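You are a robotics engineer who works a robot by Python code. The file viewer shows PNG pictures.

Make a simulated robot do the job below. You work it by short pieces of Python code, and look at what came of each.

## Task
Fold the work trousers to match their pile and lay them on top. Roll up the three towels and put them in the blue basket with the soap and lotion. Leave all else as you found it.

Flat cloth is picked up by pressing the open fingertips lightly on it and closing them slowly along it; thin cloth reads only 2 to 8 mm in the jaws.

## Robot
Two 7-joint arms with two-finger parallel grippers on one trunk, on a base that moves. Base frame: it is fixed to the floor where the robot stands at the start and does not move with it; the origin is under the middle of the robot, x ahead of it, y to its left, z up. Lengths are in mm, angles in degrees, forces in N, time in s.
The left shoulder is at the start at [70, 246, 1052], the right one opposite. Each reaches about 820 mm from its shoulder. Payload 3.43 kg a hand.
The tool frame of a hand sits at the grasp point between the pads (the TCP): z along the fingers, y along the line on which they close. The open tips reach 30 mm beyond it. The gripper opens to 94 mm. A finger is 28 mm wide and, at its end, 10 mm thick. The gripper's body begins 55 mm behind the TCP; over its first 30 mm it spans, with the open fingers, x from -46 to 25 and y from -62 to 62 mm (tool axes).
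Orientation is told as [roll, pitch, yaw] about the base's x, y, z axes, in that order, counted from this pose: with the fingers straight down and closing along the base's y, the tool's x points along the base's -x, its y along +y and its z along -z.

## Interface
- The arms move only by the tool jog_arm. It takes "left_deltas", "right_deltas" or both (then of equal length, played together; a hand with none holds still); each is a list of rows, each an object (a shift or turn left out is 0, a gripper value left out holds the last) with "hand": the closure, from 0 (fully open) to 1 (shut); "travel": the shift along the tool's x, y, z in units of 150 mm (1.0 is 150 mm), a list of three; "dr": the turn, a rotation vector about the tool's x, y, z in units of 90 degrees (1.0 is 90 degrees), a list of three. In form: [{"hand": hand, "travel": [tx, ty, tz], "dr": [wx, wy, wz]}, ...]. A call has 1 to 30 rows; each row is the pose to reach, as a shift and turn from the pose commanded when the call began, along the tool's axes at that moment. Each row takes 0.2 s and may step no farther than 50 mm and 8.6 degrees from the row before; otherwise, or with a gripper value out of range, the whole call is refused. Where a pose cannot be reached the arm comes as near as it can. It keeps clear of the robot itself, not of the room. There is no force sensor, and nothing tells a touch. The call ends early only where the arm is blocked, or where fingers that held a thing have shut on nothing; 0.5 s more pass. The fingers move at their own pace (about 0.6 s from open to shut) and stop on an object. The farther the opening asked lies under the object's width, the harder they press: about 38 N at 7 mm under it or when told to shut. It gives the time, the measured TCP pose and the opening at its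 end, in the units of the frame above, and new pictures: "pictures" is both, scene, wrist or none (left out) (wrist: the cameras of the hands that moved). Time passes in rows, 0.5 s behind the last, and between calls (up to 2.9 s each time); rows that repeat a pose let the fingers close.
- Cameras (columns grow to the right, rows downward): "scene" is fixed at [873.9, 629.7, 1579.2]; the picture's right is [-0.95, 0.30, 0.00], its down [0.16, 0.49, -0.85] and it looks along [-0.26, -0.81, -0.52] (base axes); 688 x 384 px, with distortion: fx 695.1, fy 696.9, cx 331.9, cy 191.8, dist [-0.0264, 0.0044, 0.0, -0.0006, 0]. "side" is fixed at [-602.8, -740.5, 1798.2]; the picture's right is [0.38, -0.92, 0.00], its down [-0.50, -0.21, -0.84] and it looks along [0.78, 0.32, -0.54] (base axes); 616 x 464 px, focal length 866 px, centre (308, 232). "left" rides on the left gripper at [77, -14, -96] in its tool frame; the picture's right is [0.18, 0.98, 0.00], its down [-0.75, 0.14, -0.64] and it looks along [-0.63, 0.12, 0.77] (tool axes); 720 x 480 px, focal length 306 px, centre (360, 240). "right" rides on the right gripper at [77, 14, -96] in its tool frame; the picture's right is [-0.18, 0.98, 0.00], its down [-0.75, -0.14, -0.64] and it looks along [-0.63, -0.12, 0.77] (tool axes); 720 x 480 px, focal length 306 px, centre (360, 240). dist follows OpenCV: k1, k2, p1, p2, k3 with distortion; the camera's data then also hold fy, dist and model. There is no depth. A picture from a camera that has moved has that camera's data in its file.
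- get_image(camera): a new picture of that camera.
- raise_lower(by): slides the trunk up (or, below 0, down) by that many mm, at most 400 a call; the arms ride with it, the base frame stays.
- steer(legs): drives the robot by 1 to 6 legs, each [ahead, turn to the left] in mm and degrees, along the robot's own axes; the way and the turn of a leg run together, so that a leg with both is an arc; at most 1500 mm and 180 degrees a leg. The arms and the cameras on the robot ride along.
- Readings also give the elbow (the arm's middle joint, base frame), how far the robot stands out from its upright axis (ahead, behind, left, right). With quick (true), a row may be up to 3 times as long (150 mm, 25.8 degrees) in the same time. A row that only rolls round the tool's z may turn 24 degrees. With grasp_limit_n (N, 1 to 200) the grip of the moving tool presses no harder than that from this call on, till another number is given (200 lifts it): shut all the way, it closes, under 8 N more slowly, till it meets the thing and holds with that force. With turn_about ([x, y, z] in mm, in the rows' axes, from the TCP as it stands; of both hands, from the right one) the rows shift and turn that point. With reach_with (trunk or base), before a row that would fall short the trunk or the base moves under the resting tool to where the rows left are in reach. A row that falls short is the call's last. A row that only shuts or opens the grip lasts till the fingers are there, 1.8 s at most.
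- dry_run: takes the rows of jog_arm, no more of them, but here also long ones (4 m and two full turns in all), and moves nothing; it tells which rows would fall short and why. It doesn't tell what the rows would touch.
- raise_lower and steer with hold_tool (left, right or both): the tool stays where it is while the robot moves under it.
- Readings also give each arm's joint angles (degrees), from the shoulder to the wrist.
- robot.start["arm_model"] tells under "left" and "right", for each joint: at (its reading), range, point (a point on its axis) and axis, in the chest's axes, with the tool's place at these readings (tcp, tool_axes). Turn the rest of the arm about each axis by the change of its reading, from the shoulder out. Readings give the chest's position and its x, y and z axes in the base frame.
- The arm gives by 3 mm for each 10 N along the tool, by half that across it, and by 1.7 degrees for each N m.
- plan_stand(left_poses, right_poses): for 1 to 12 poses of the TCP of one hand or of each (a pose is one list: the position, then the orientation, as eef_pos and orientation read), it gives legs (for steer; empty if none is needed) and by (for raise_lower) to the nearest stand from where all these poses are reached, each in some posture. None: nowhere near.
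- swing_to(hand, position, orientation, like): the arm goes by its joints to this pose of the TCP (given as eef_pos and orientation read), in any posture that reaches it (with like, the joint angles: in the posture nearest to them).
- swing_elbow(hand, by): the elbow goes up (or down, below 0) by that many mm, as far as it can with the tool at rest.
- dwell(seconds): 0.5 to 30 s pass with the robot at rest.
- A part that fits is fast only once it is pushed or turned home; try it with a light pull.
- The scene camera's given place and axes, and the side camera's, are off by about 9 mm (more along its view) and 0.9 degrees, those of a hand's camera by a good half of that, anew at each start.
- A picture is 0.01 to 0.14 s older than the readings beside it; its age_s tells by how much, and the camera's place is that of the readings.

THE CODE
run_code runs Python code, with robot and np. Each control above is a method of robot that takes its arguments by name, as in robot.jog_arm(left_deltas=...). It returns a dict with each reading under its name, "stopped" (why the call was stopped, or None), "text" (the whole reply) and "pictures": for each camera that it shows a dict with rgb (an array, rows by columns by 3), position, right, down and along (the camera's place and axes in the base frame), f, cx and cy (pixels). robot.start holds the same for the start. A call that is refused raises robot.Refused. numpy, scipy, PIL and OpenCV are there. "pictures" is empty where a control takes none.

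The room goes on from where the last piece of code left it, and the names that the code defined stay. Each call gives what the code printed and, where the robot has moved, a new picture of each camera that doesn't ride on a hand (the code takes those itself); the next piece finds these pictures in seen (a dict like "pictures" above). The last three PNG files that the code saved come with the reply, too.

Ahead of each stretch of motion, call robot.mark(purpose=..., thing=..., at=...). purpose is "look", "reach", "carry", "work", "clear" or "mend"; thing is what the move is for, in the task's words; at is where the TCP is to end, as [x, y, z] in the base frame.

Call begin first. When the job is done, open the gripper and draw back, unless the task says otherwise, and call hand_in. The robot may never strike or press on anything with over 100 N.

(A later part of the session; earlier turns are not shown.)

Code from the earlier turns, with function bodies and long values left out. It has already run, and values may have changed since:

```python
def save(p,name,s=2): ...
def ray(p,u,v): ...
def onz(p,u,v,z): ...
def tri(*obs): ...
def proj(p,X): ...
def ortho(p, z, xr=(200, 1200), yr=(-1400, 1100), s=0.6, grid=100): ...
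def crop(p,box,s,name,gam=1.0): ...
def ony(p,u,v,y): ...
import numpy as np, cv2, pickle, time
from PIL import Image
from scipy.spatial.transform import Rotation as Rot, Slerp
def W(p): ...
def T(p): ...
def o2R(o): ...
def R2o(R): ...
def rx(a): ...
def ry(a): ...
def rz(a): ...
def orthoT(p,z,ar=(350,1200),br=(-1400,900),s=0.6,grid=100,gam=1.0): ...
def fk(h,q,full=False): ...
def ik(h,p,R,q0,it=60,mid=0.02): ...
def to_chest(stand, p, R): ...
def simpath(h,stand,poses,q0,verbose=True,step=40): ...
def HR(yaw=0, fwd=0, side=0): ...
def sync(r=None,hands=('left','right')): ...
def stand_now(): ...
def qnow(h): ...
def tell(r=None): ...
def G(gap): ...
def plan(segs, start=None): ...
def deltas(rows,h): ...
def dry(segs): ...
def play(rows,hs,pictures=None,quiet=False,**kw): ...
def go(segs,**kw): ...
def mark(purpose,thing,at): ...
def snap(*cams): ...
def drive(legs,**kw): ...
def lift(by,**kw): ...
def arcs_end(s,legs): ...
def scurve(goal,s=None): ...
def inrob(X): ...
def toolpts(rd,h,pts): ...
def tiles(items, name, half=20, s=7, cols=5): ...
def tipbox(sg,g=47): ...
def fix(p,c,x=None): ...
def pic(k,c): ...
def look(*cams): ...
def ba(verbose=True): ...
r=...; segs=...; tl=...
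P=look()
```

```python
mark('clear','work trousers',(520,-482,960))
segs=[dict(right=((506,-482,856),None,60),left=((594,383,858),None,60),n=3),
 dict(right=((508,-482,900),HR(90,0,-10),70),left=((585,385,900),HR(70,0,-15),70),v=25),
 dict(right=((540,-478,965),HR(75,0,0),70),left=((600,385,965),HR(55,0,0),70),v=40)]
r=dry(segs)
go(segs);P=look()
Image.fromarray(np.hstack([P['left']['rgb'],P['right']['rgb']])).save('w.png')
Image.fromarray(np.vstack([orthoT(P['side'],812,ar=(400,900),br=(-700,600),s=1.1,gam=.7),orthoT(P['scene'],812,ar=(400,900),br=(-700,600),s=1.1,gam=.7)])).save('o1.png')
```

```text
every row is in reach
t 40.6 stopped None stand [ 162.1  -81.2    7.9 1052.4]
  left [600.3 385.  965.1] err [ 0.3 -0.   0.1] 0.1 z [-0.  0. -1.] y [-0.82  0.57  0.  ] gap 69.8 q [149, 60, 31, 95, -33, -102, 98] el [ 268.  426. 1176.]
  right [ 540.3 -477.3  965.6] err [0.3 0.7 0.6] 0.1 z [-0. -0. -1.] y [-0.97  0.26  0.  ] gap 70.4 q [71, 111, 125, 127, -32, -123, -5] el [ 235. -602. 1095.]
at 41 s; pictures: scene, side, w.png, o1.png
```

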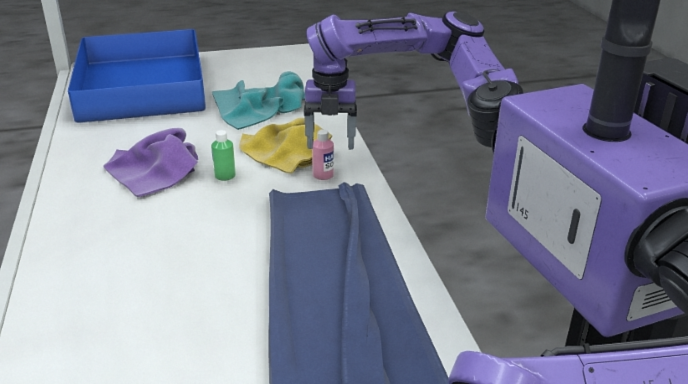

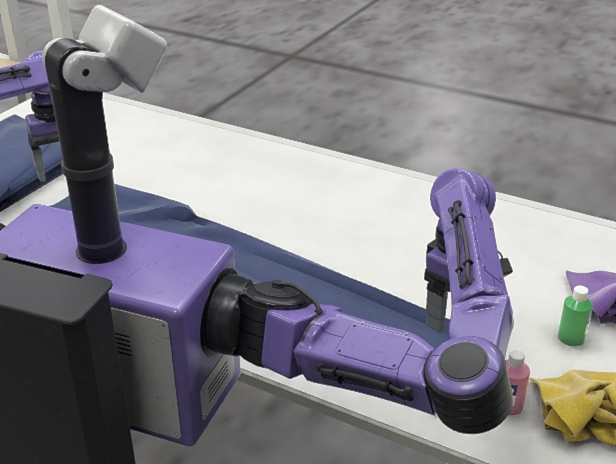

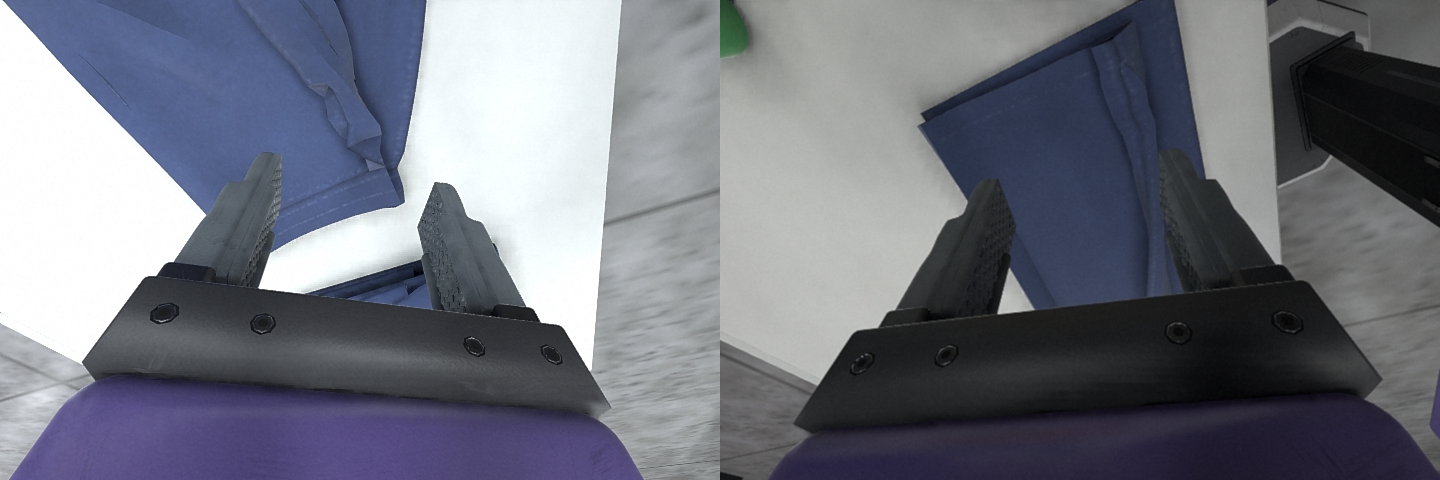

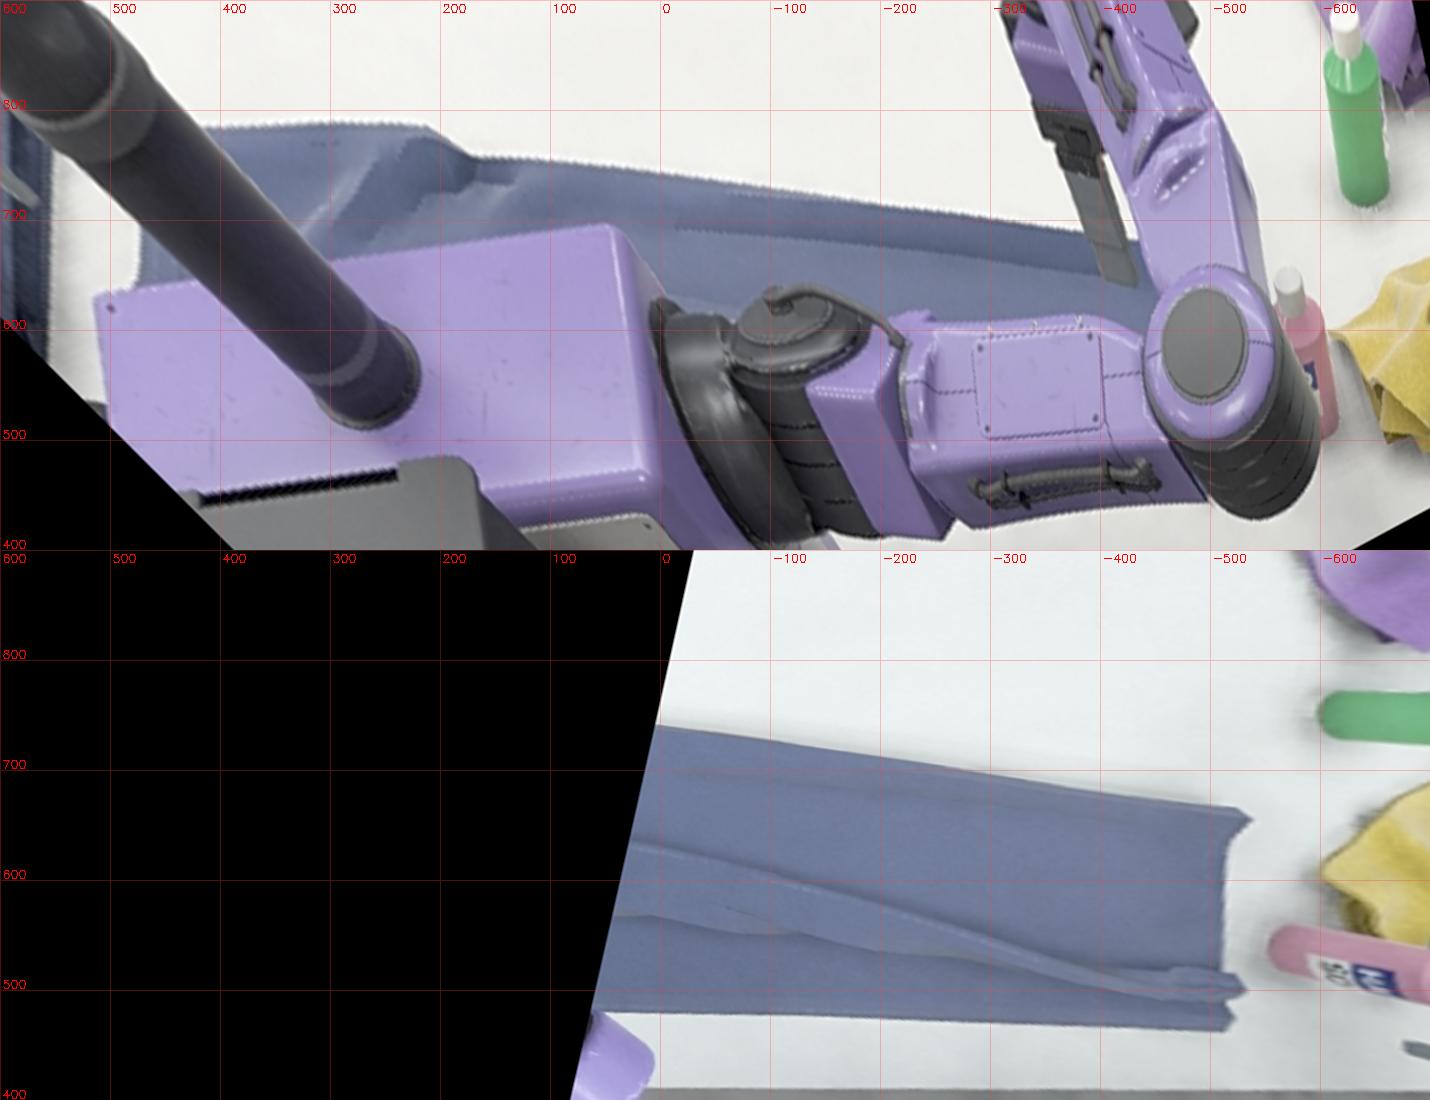

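```python
crop(P['left'],(60,0,480,280),3.4,'c1.png',0.7)
crop(P['right'],(180,0,560,320),3.4,'c2.png',0.45)
Image.fromarray(np.hstack([orthoT(P['left'],814,ar=(420,850),br=(100,560),s=1.6,grid=50,gam=.7),orthoT(P['right'],812,ar=(420,850),br=(-580,-120),s=1.6,grid=50,gam=.5)])).save('o2.png')
```

```text
at 41 s; pictures: c1.png, c2.png, o2.png
```

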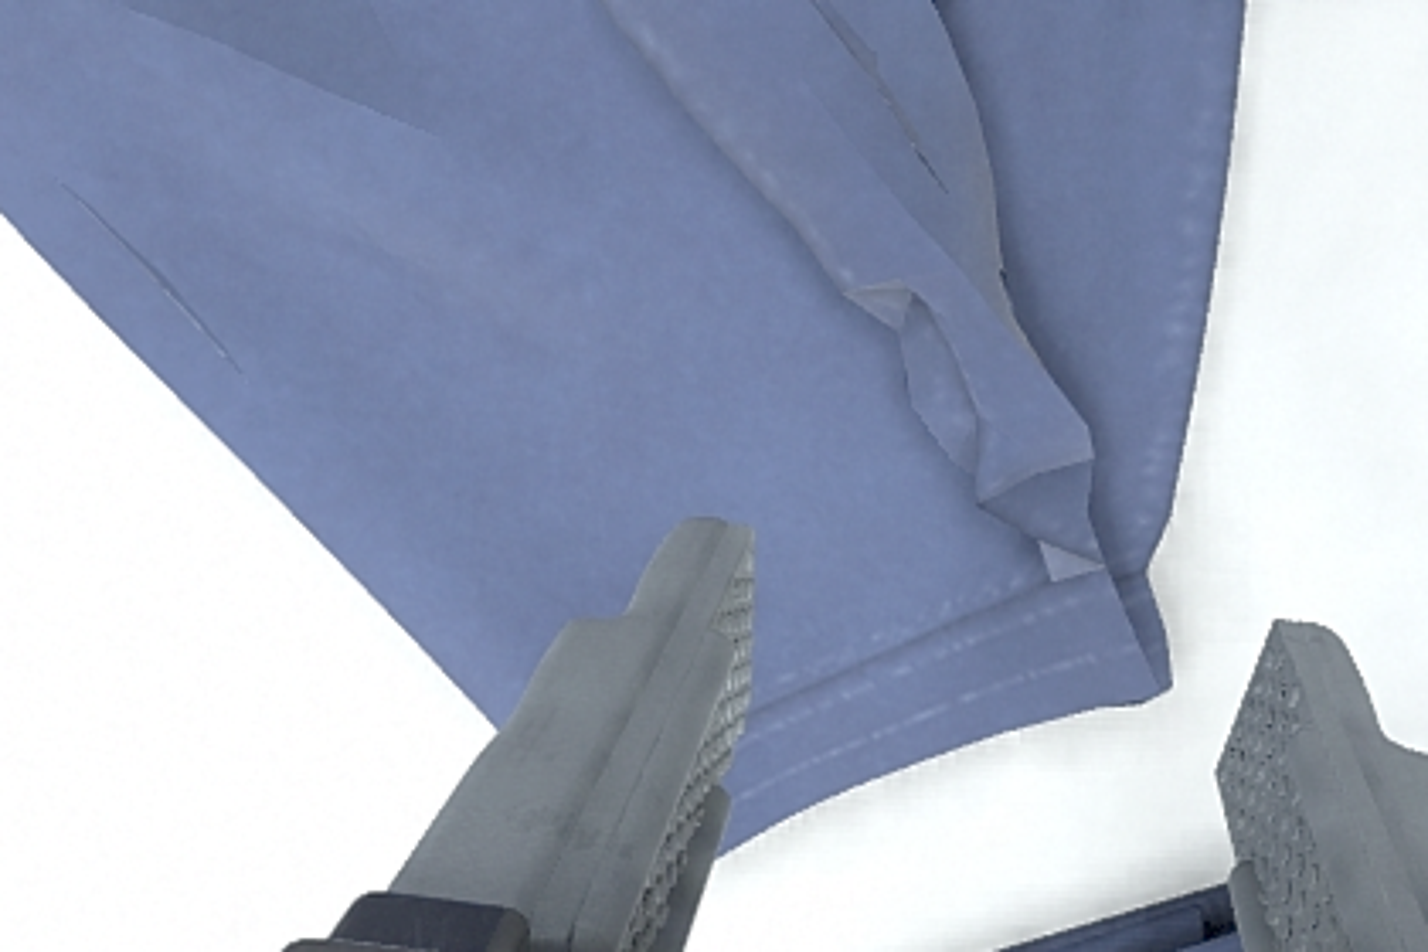

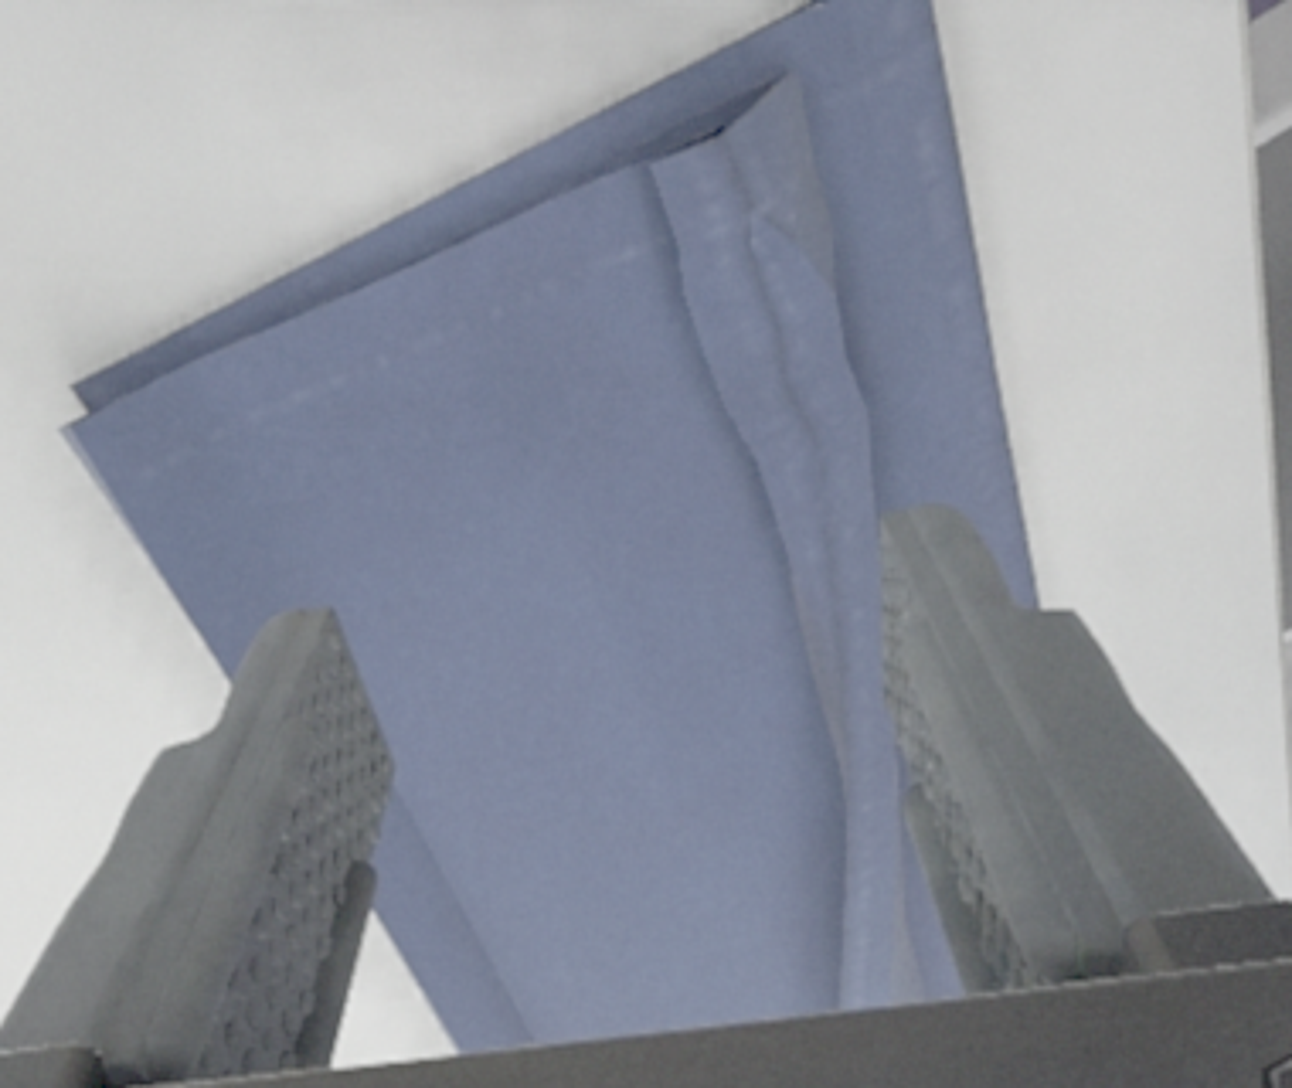

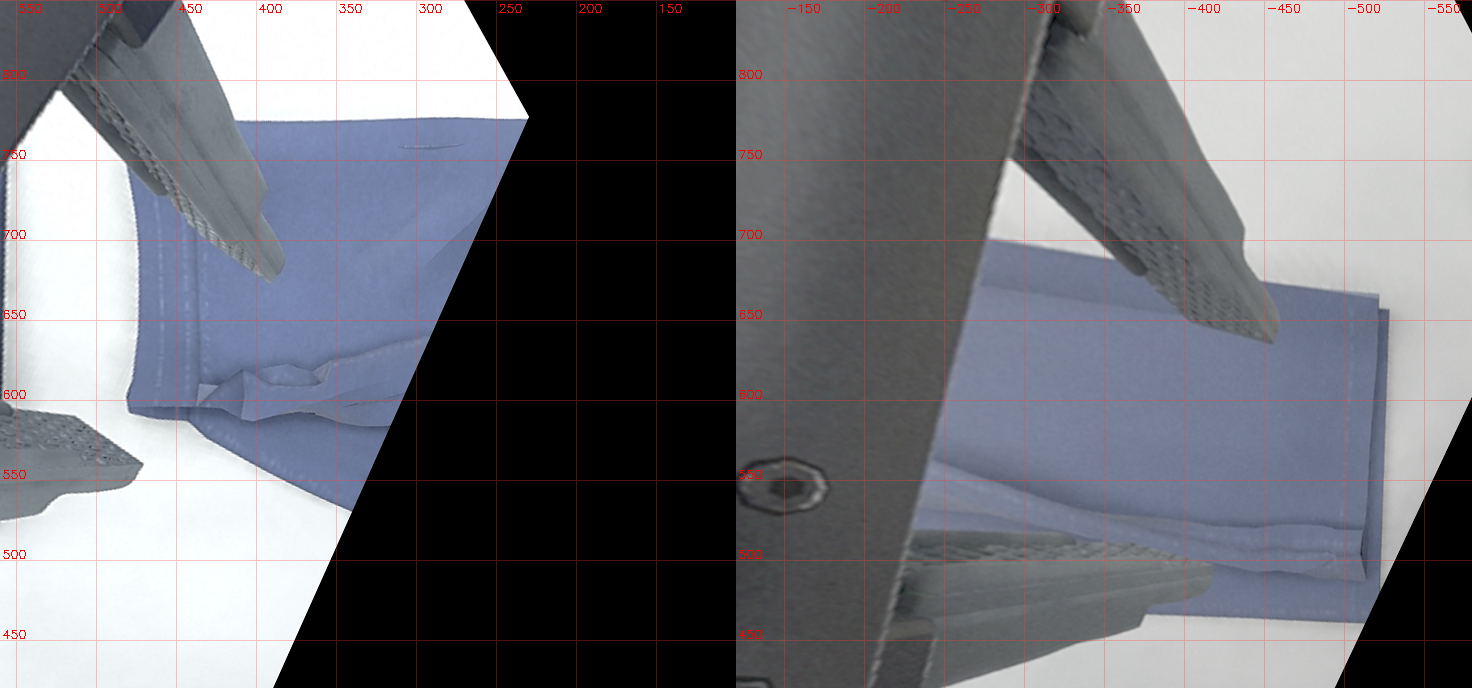

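```python
mark('mend','work trousers: turned-back edge of the top leg',(690,190,842))
segs=[dict(right=((610,-110,960),HR(0),94),left=((630,190,960),HR(0),94))]
r=dry(segs)
go(segs);P=look()
Image.fromarray(np.hstack([P['left']['rgb'],P['right']['rgb']])).save('w.png')
Image.fromarray(np.hstack([orthoT(P['left'],814,ar=(480,850),br=(-30,420),s=1.6,grid=50,gam=.7),orthoT(P['right'],812,ar=(480,850),br=(-350,100),s=1.6,grid=50,gam=.5)])).save('o2.png')
```

```text
every row is in reach
t 43.2 stopped None stand [ 162.2  -81.2    7.9 1055. ]
  left [630.5 190.  959.8] err [ 0.5  0.  -0.2] 0.3 z [-0.01 -0.   -1.  ] y [-0.  1. -0.] gap 93.8 q [133, 42, 52, 101, -32, -95, 66] el [ 353.  372. 1198.]
  right [ 609.2 -108.9  959.6] err [-0.8  1.1 -0.4] 0.4 z [ 0.   -0.01 -1.  ] y [-0.    1.   -0.01] gap 94.1 q [93, 36, 103, 109, -37, -129, 128] el [ 535. -426. 1073.]
at 43 s; pictures: scene, side, w.png, o2.png
```

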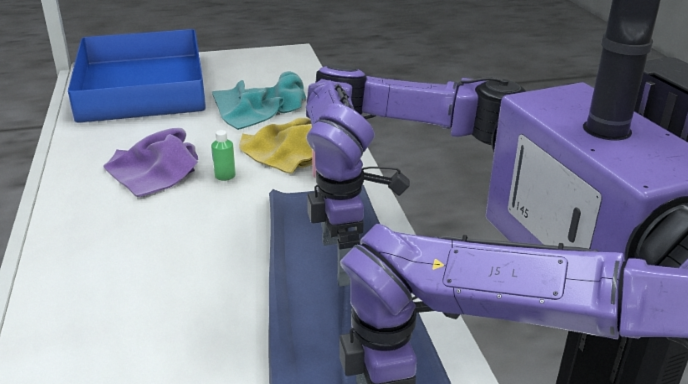

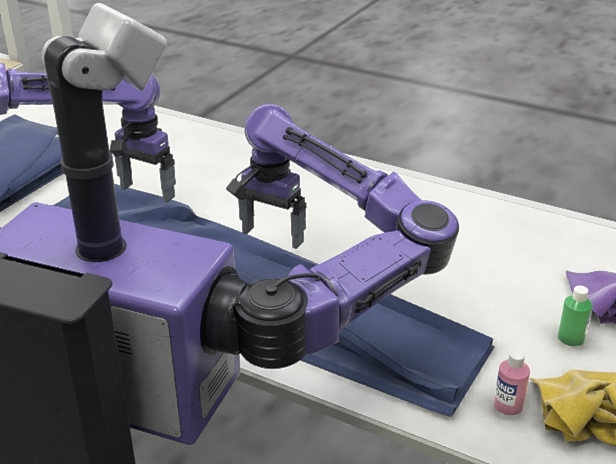

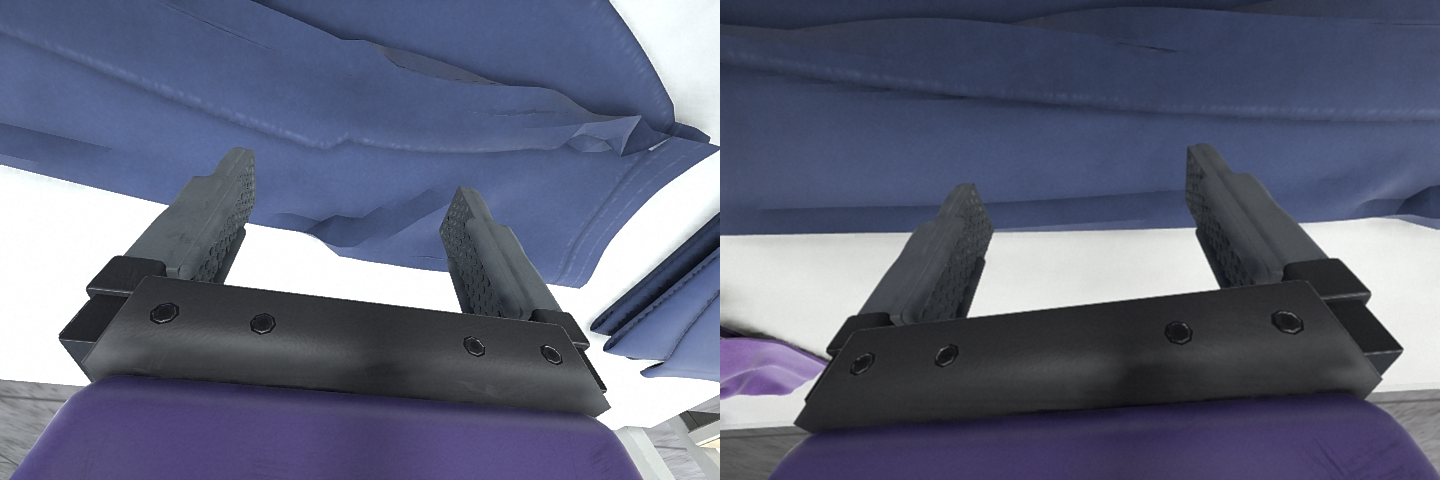

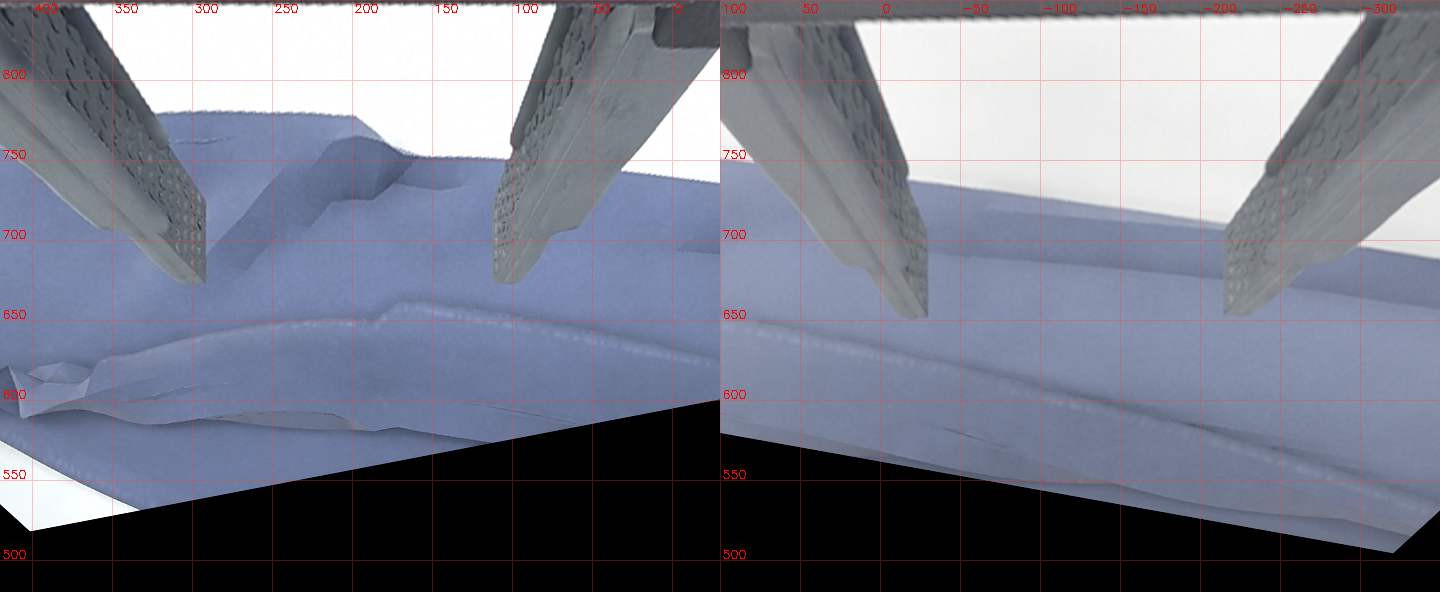

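```python
mark('mend','work trousers: stroke the turned-back edge flat',(520,190,840))
segs=[dict(right=((646,-100,865),HR(0),94),left=((683,190,865),HR(0),94),v=40),dict(right=((646,-100,840),None,None),left=((683,190,840),None,None),v=13),
dict(right=((560,-100,840),None,None),left=((585,190,840),None,None),v=20)]
go(segs);P=look()
Image.fromarray(np.hstack([P['left']['rgb'],P['right']['rgb']])).save('w.png')
crop(P['scene'],(170,90,470,384),3,'c1.png',0.6)
```

```text
t 46.6 stopped None stand [ 162.3  -81.2    7.9 1050.4]
  left [585.8 190.3 839.5] err [ 0.8  0.3 -0.5] 0.3 z [-0. -0. -1.] y [-0.  1. -0.] gap 93.8 q [126, 48, 46, 114, -52, -78, 69] el [ 352.  395. 1156.]
  right [ 560.7 -100.1  839.4] err [ 0.7 -0.1 -0.6] 0.2 z [ 0. -0. -1.] y [-0.  1. -0.] gap 94.1 q [76, 37, 100, 120, -58, -119, 129] el [ 527. -432.  997.]
at 47 s; pictures: scene, side, w.png, c1.png
```

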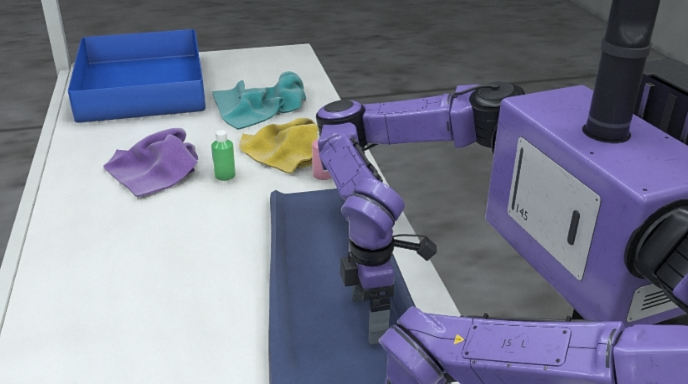

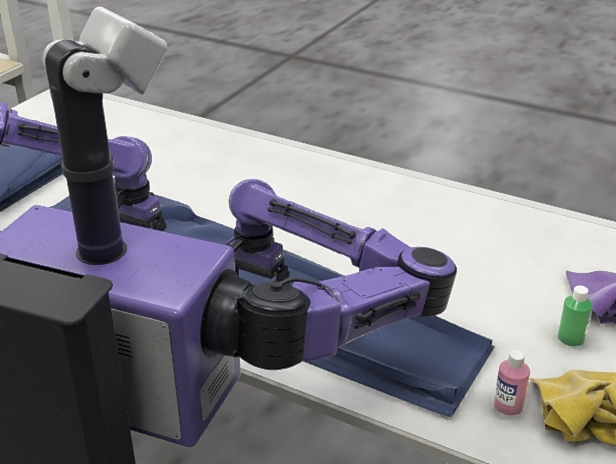

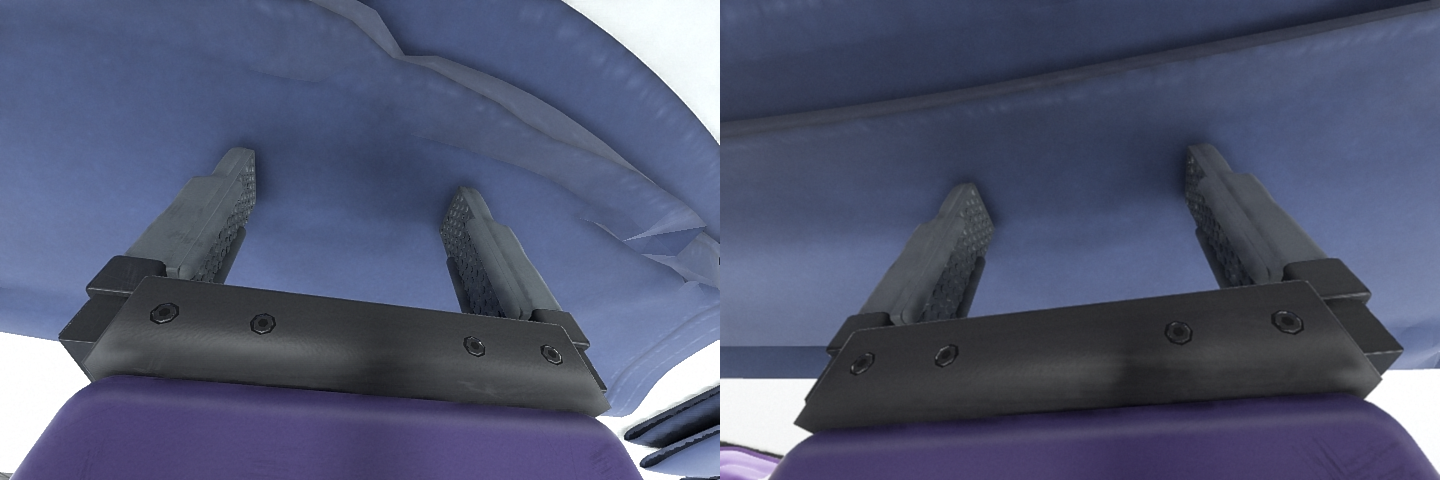

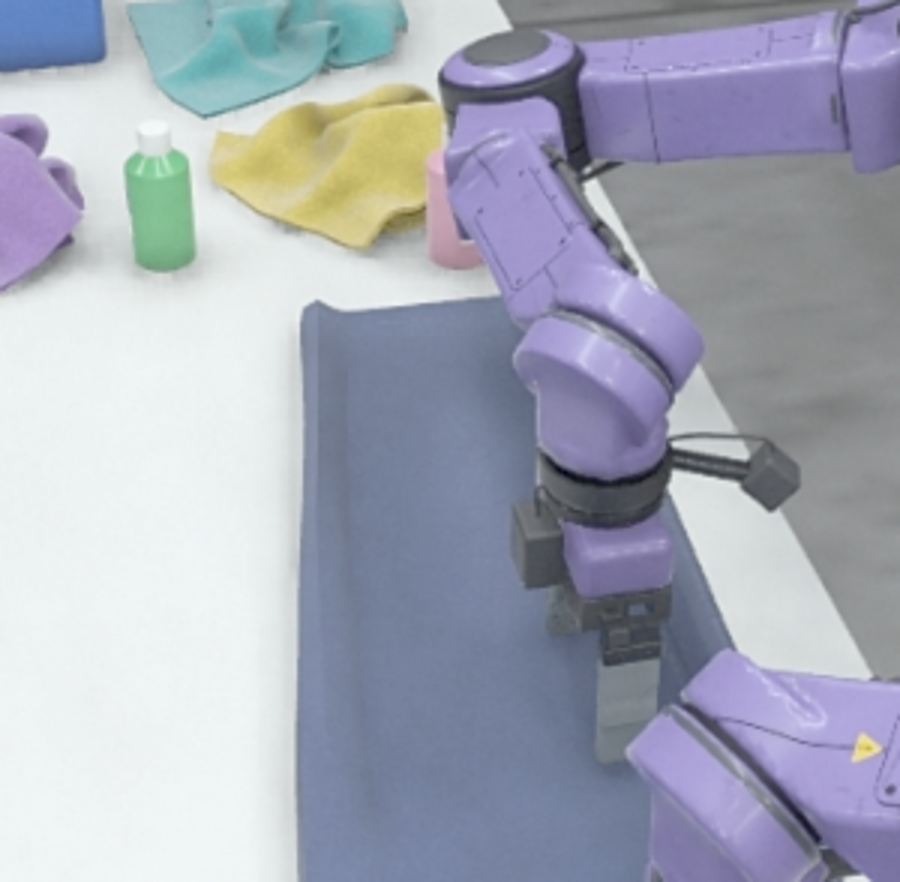

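```python
segs=[dict(right=((500,-100,840.5),None,None),left=((515,190,840.5),None,None),v=20),dict(right=((497,-110,890),None,None),left=((512,195,890),None,None),v=30)]
dry(segs)
go(segs);P=look()
Image.fromarray(np.hstack([P['left']['rgb'],P['right']['rgb']])).save('w.png')
crop(P['scene'],(170,90,470,384),3,'c1.png',0.6)
Image.fromarray(np.hstack([orthoT(P['left'],814,ar=(420,850),br=(0,500),s=1.5,grid=50,gam=.7),orthoT(P['right'],812,ar=(420,850),br=(-450,50),s=1.5,grid=50,gam=.5)])).save('o2.png')
```

```text
every row is in reach
t 48.3 stopped None stand [ 162.5  -81.2    7.9 1051.9]
  left [512.5 195.3 889.2] err [ 0.5  0.3 -0.8] 0.3 z [-0. -0. -1.] y [-0.  1. -0.] gap 93.8 q [140, 60, 42, 131, -48, -89, 76] el [ 284.  428. 1161.]
  right [ 497.9 -110.1  890.2] err [ 0.9 -0.1  0.2] 0.2 z [ 0. -0. -1.] y [-0.  1. -0.] gap 94.1 q [84, 39, 100, 132, -47, -121, 142] el [ 527. -441. 1033.]
at 48 s; pictures: scene, side, w.png, c1.png, o2.png
```

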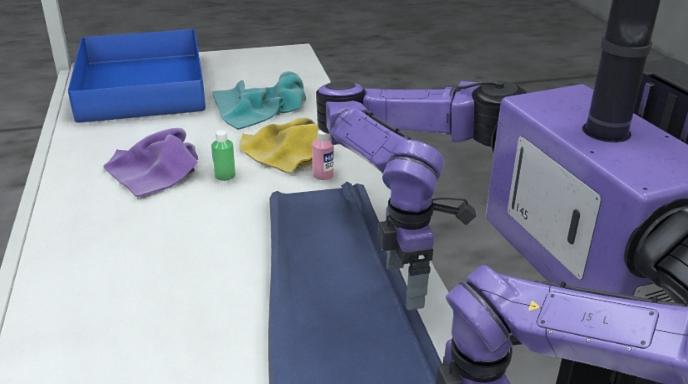

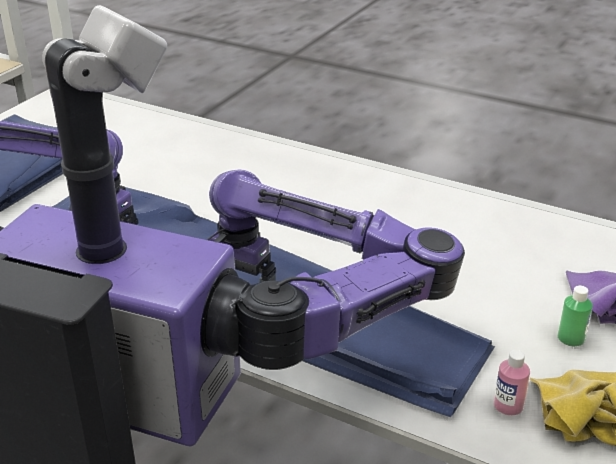

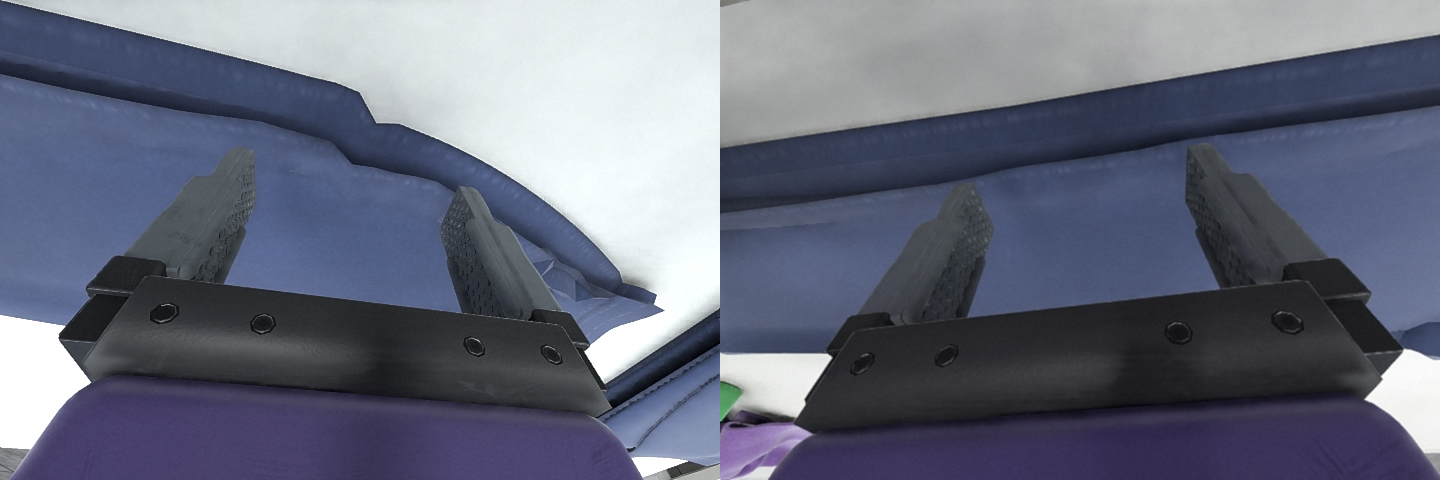

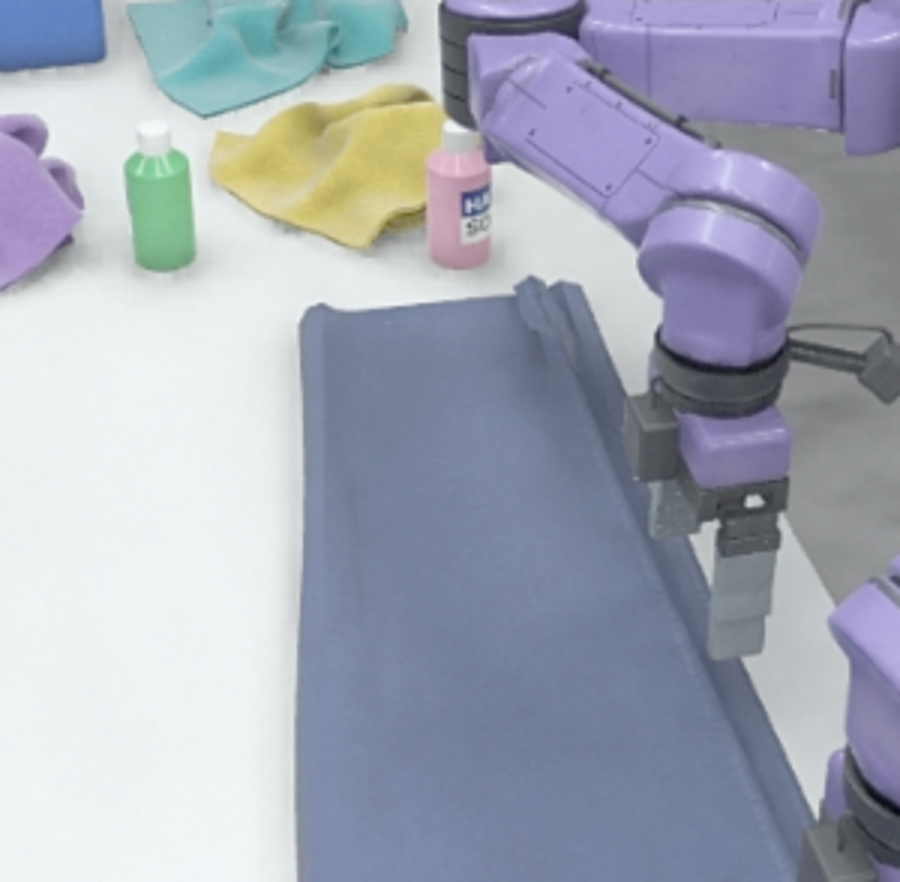

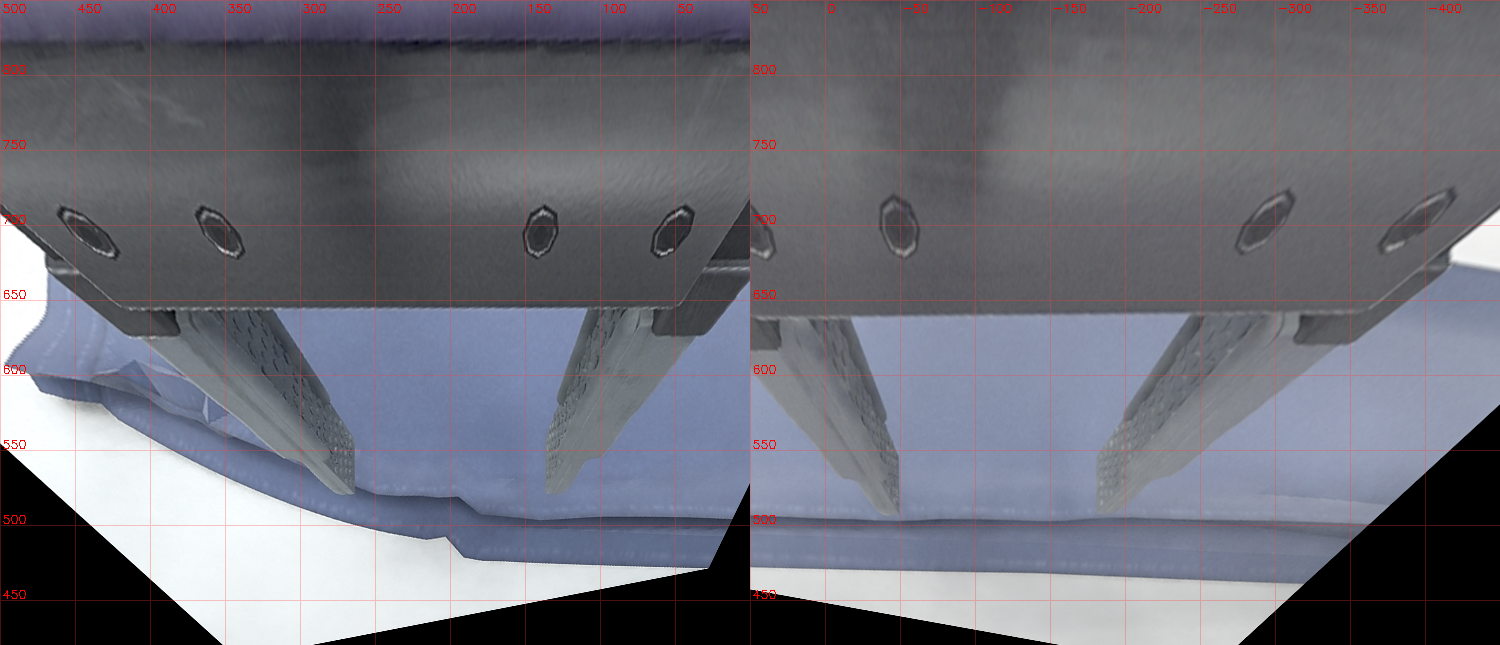

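```python
mark('mend','work trousers: stroke the curled cuff and hip corners flat',(476,-455,838))
segs=[dict(right=((562,-452,885),HR(0),76),left=((640,366,885),HR(-25),50)),
dict(right=((562,-452,852),None,None),left=((640,366,852),None,None),v=33),
dict(right=((558,-452,838),None,None),left=((637,367,838.5),None,None),v=14),
dict(right=((474,-452,838.5),None,None),left=((570,398,839),None,None),v=17),
dict(right=((476,-452,900),None,None),left=((568,398,900),None,None),v=31)]
r=dry(segs);assert 'every row' in r['text']
go(segs);P=look()
Image.fromarray(np.hstack([P['left']['rgb'],P['right']['rgb']])).save('w.png')
crop(P['scene'],(170,90,470,384),3,'c1.png',0.6)
Image.fromarray(np.hstack([orthoT(P['left'],814,ar=(420,850),br=(100,600),s=1.5,grid=50,gam=.7),orthoT(P['right'],812,ar=(420,850),br=(-650,-150),s=1.5,grid=50,gam=.5)])).save('o2.png')
```

```text
every row is in reach
t 52.5 stopped None stand [ 162.5  -81.3    7.9 1051.6]
  left [568.5 398.3 899.6] err [ 0.5  0.3 -0.4] 0.1 z [-0.  0. -1.] y [ 0.42  0.91 -0.  ] gap 49.8 q [135, 76, 45, 103, -47, -106, 24] el [ 238.  456. 1101.]
  right [ 477.2 -452.1  899.8] err [ 1.2 -0.1 -0.2] 0.2 z [-0.  0. -1.] y [0. 1. 0.] gap 75.0 q [76, 124, 110, 144, -45, -107, 62] el [ 169. -587. 1096.]
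at 53 s; pictures: scene, side, w.png, c1.png, o2.png
```

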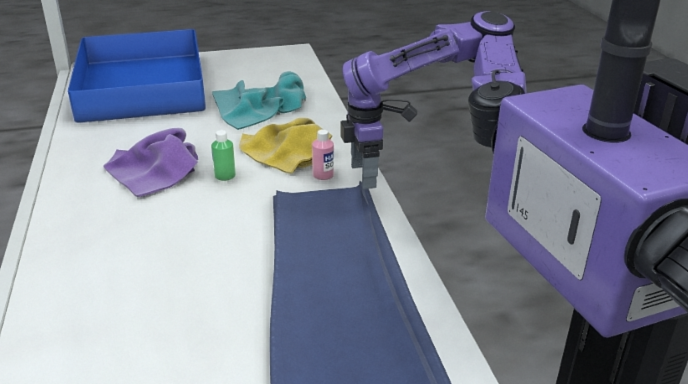

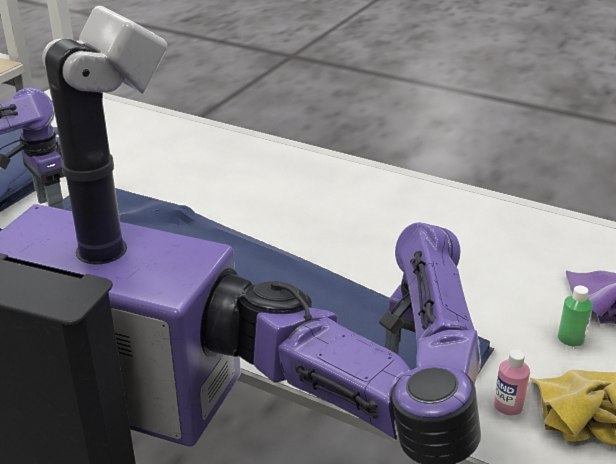

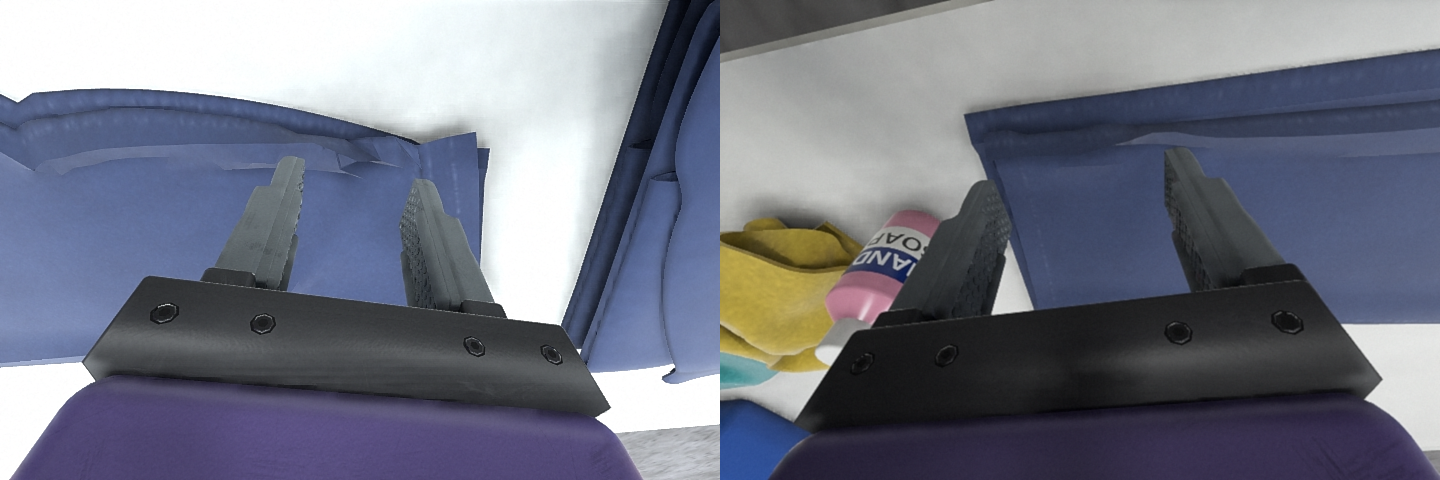

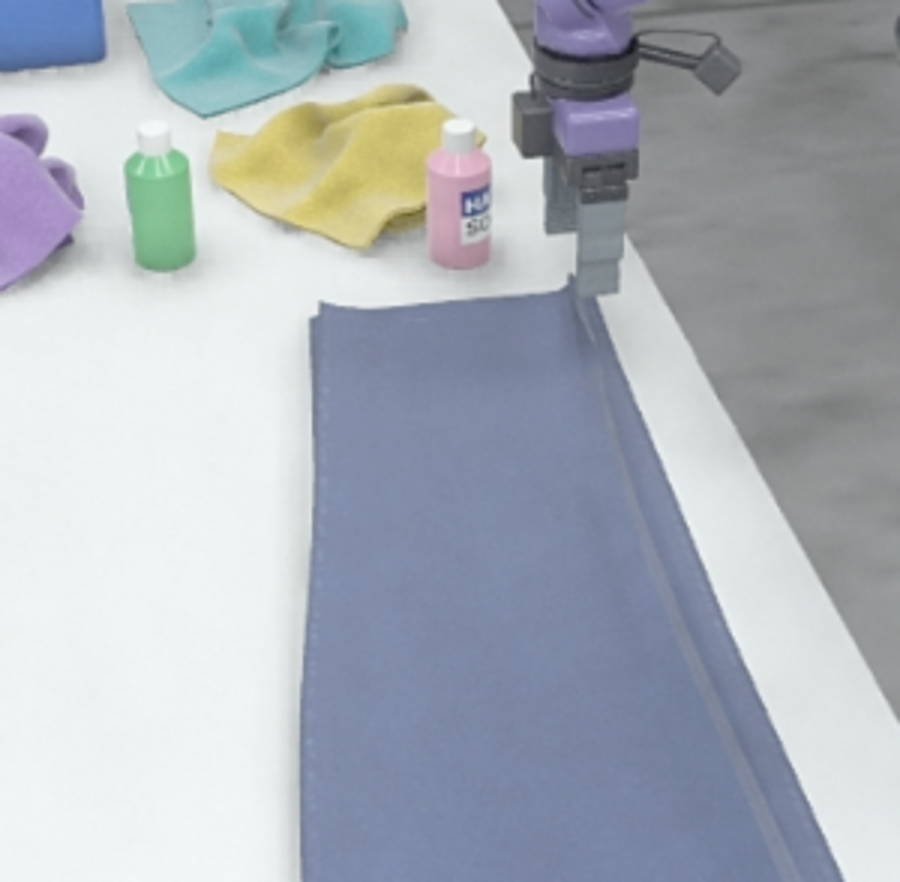

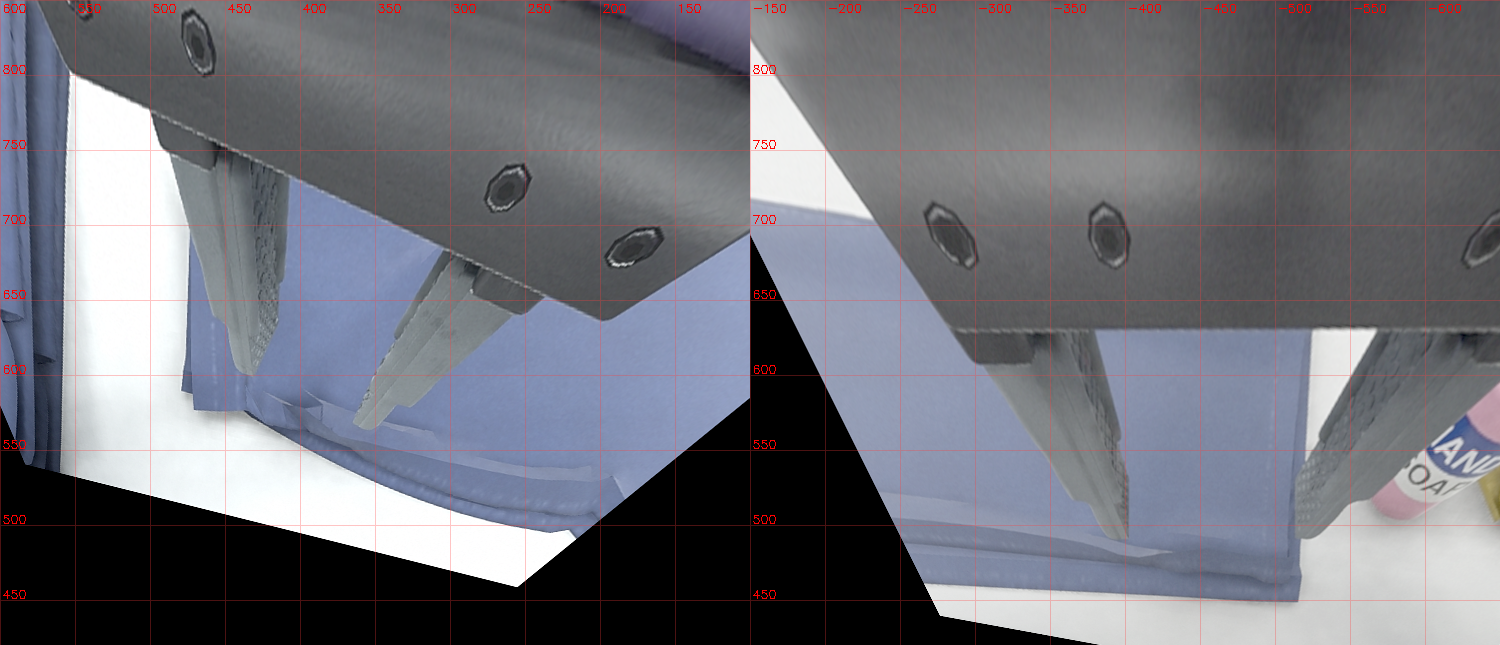

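```python
lib4=r'''
def lean(R,d,t):
    # lean the hand's body toward the horizontal direction d by t degrees
    d=np.array([d[0],d[1],0.]);d/=np.linalg.norm(d)
    return Rot.from_rotvec(np.cross([0,0,1.],d)*np.radians(t)).as_matrix()@R
def tip_pose(p_in,R,d,g):
    # TCP for which the inner finger's tip edge (the one opposite to d) is at p_in
    s=np.sign(R[:,1]@np.array([d[0],d[1],0.]))
    return np.array(p_in,float)-R@np.array([0,-s*g/2,30.])
def pinch_rows(p_in,yaw,d,g0,t0,t1,n=6,gend=14,R=None):
    out=[];Rb=HR(yaw) if R is None else R
    for i in range(n+1):
        f=i/n;g=g0+(gend-g0)*f;Rr=lean(Rb,d,t0+(t1-t0)*f**1.5)
        out.append((tip_pose(p_in,Rr,d,g),Rr,g))
    out.append((tip_pose(p_in,Rr,d,gend-4),Rr,0))
    return out
def wrist_png(P,name='w.png',gam=(0.85,0.6),s=1):
    ims=[(255*(P[c]['rgb']/255.)**g).astype(np.uint8) for c,g in zip(('left','right'),gam) if c in P]
    im=Image.fromarray(np.hstack(ims));s=s*(2 if len(ims)==1 else 1);im.resize((int(im.width*s),int(im.height*s)),Image.BICUBIC).save(name)
'''
exec(lib4);open('/workdir/lib.py','a').write(lib4)
d=np.array([-0.04,-1.0])
pin=np.array([554,-466.5,802.5])
pr=pinch_rows(pin,-2.3,d,58,5,11)
for p,R,g in pr: print(p.round(1),g)
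mark('reach','work trousers: cuffs',pr[0][0])
segs=[dict(right=(pr[0][0]+[0,12,75],pr[0][1],58),v=40),dict(right=(pr[0][0]+[0,0,35],None,None),v=25)]
go(segs);P=look('right','scene');wrist_png(P)
Image.fromarray(orthoT(P['right'],808,ar=(450,700),br=(-650,-350),s=3,grid=25,gam=.5)).save('o2.png')
```

```text
[ 552.7 -498.   829.9] 58.0
[ 552.9 -494.5  830. ] 50.666666666666664
[ 553.  -491.2  830. ] 43.333333333333336
[ 553.1 -488.1  830. ] 36.0
[ 553.3 -485.   830.1] 28.666666666666668
[ 553.4 -482.   830.3] 21.33333333333333
[ 553.5 -479.1  830.6] 14.0
[ 553.6 -477.1  831. ] 0
t 54.0 stopped None stand [ 162.5  -81.5    7.9 1051.6]
  left [568.6 398.1 899.6] err [ 0.6  0.1 -0.4] 0.1 z [-0.  0. -1.] y [ 0.42  0.91 -0.  ] gap 49.8 q [135, 76, 45, 103, -47, -106, 24] el [ 239.  456. 1101.]
  right [ 553.9 -498.3  864.3] err [ 1.2 -0.4 -0.6] 0.2 z [-0.    0.09 -1.  ] y [0.04 1.   0.09] gap 57.9 q [74, 111, 103, 123, -51, -101, 53] el [ 231. -603. 1080.]
at 54 s; pictures: scene, side, w.png, o2.png
```

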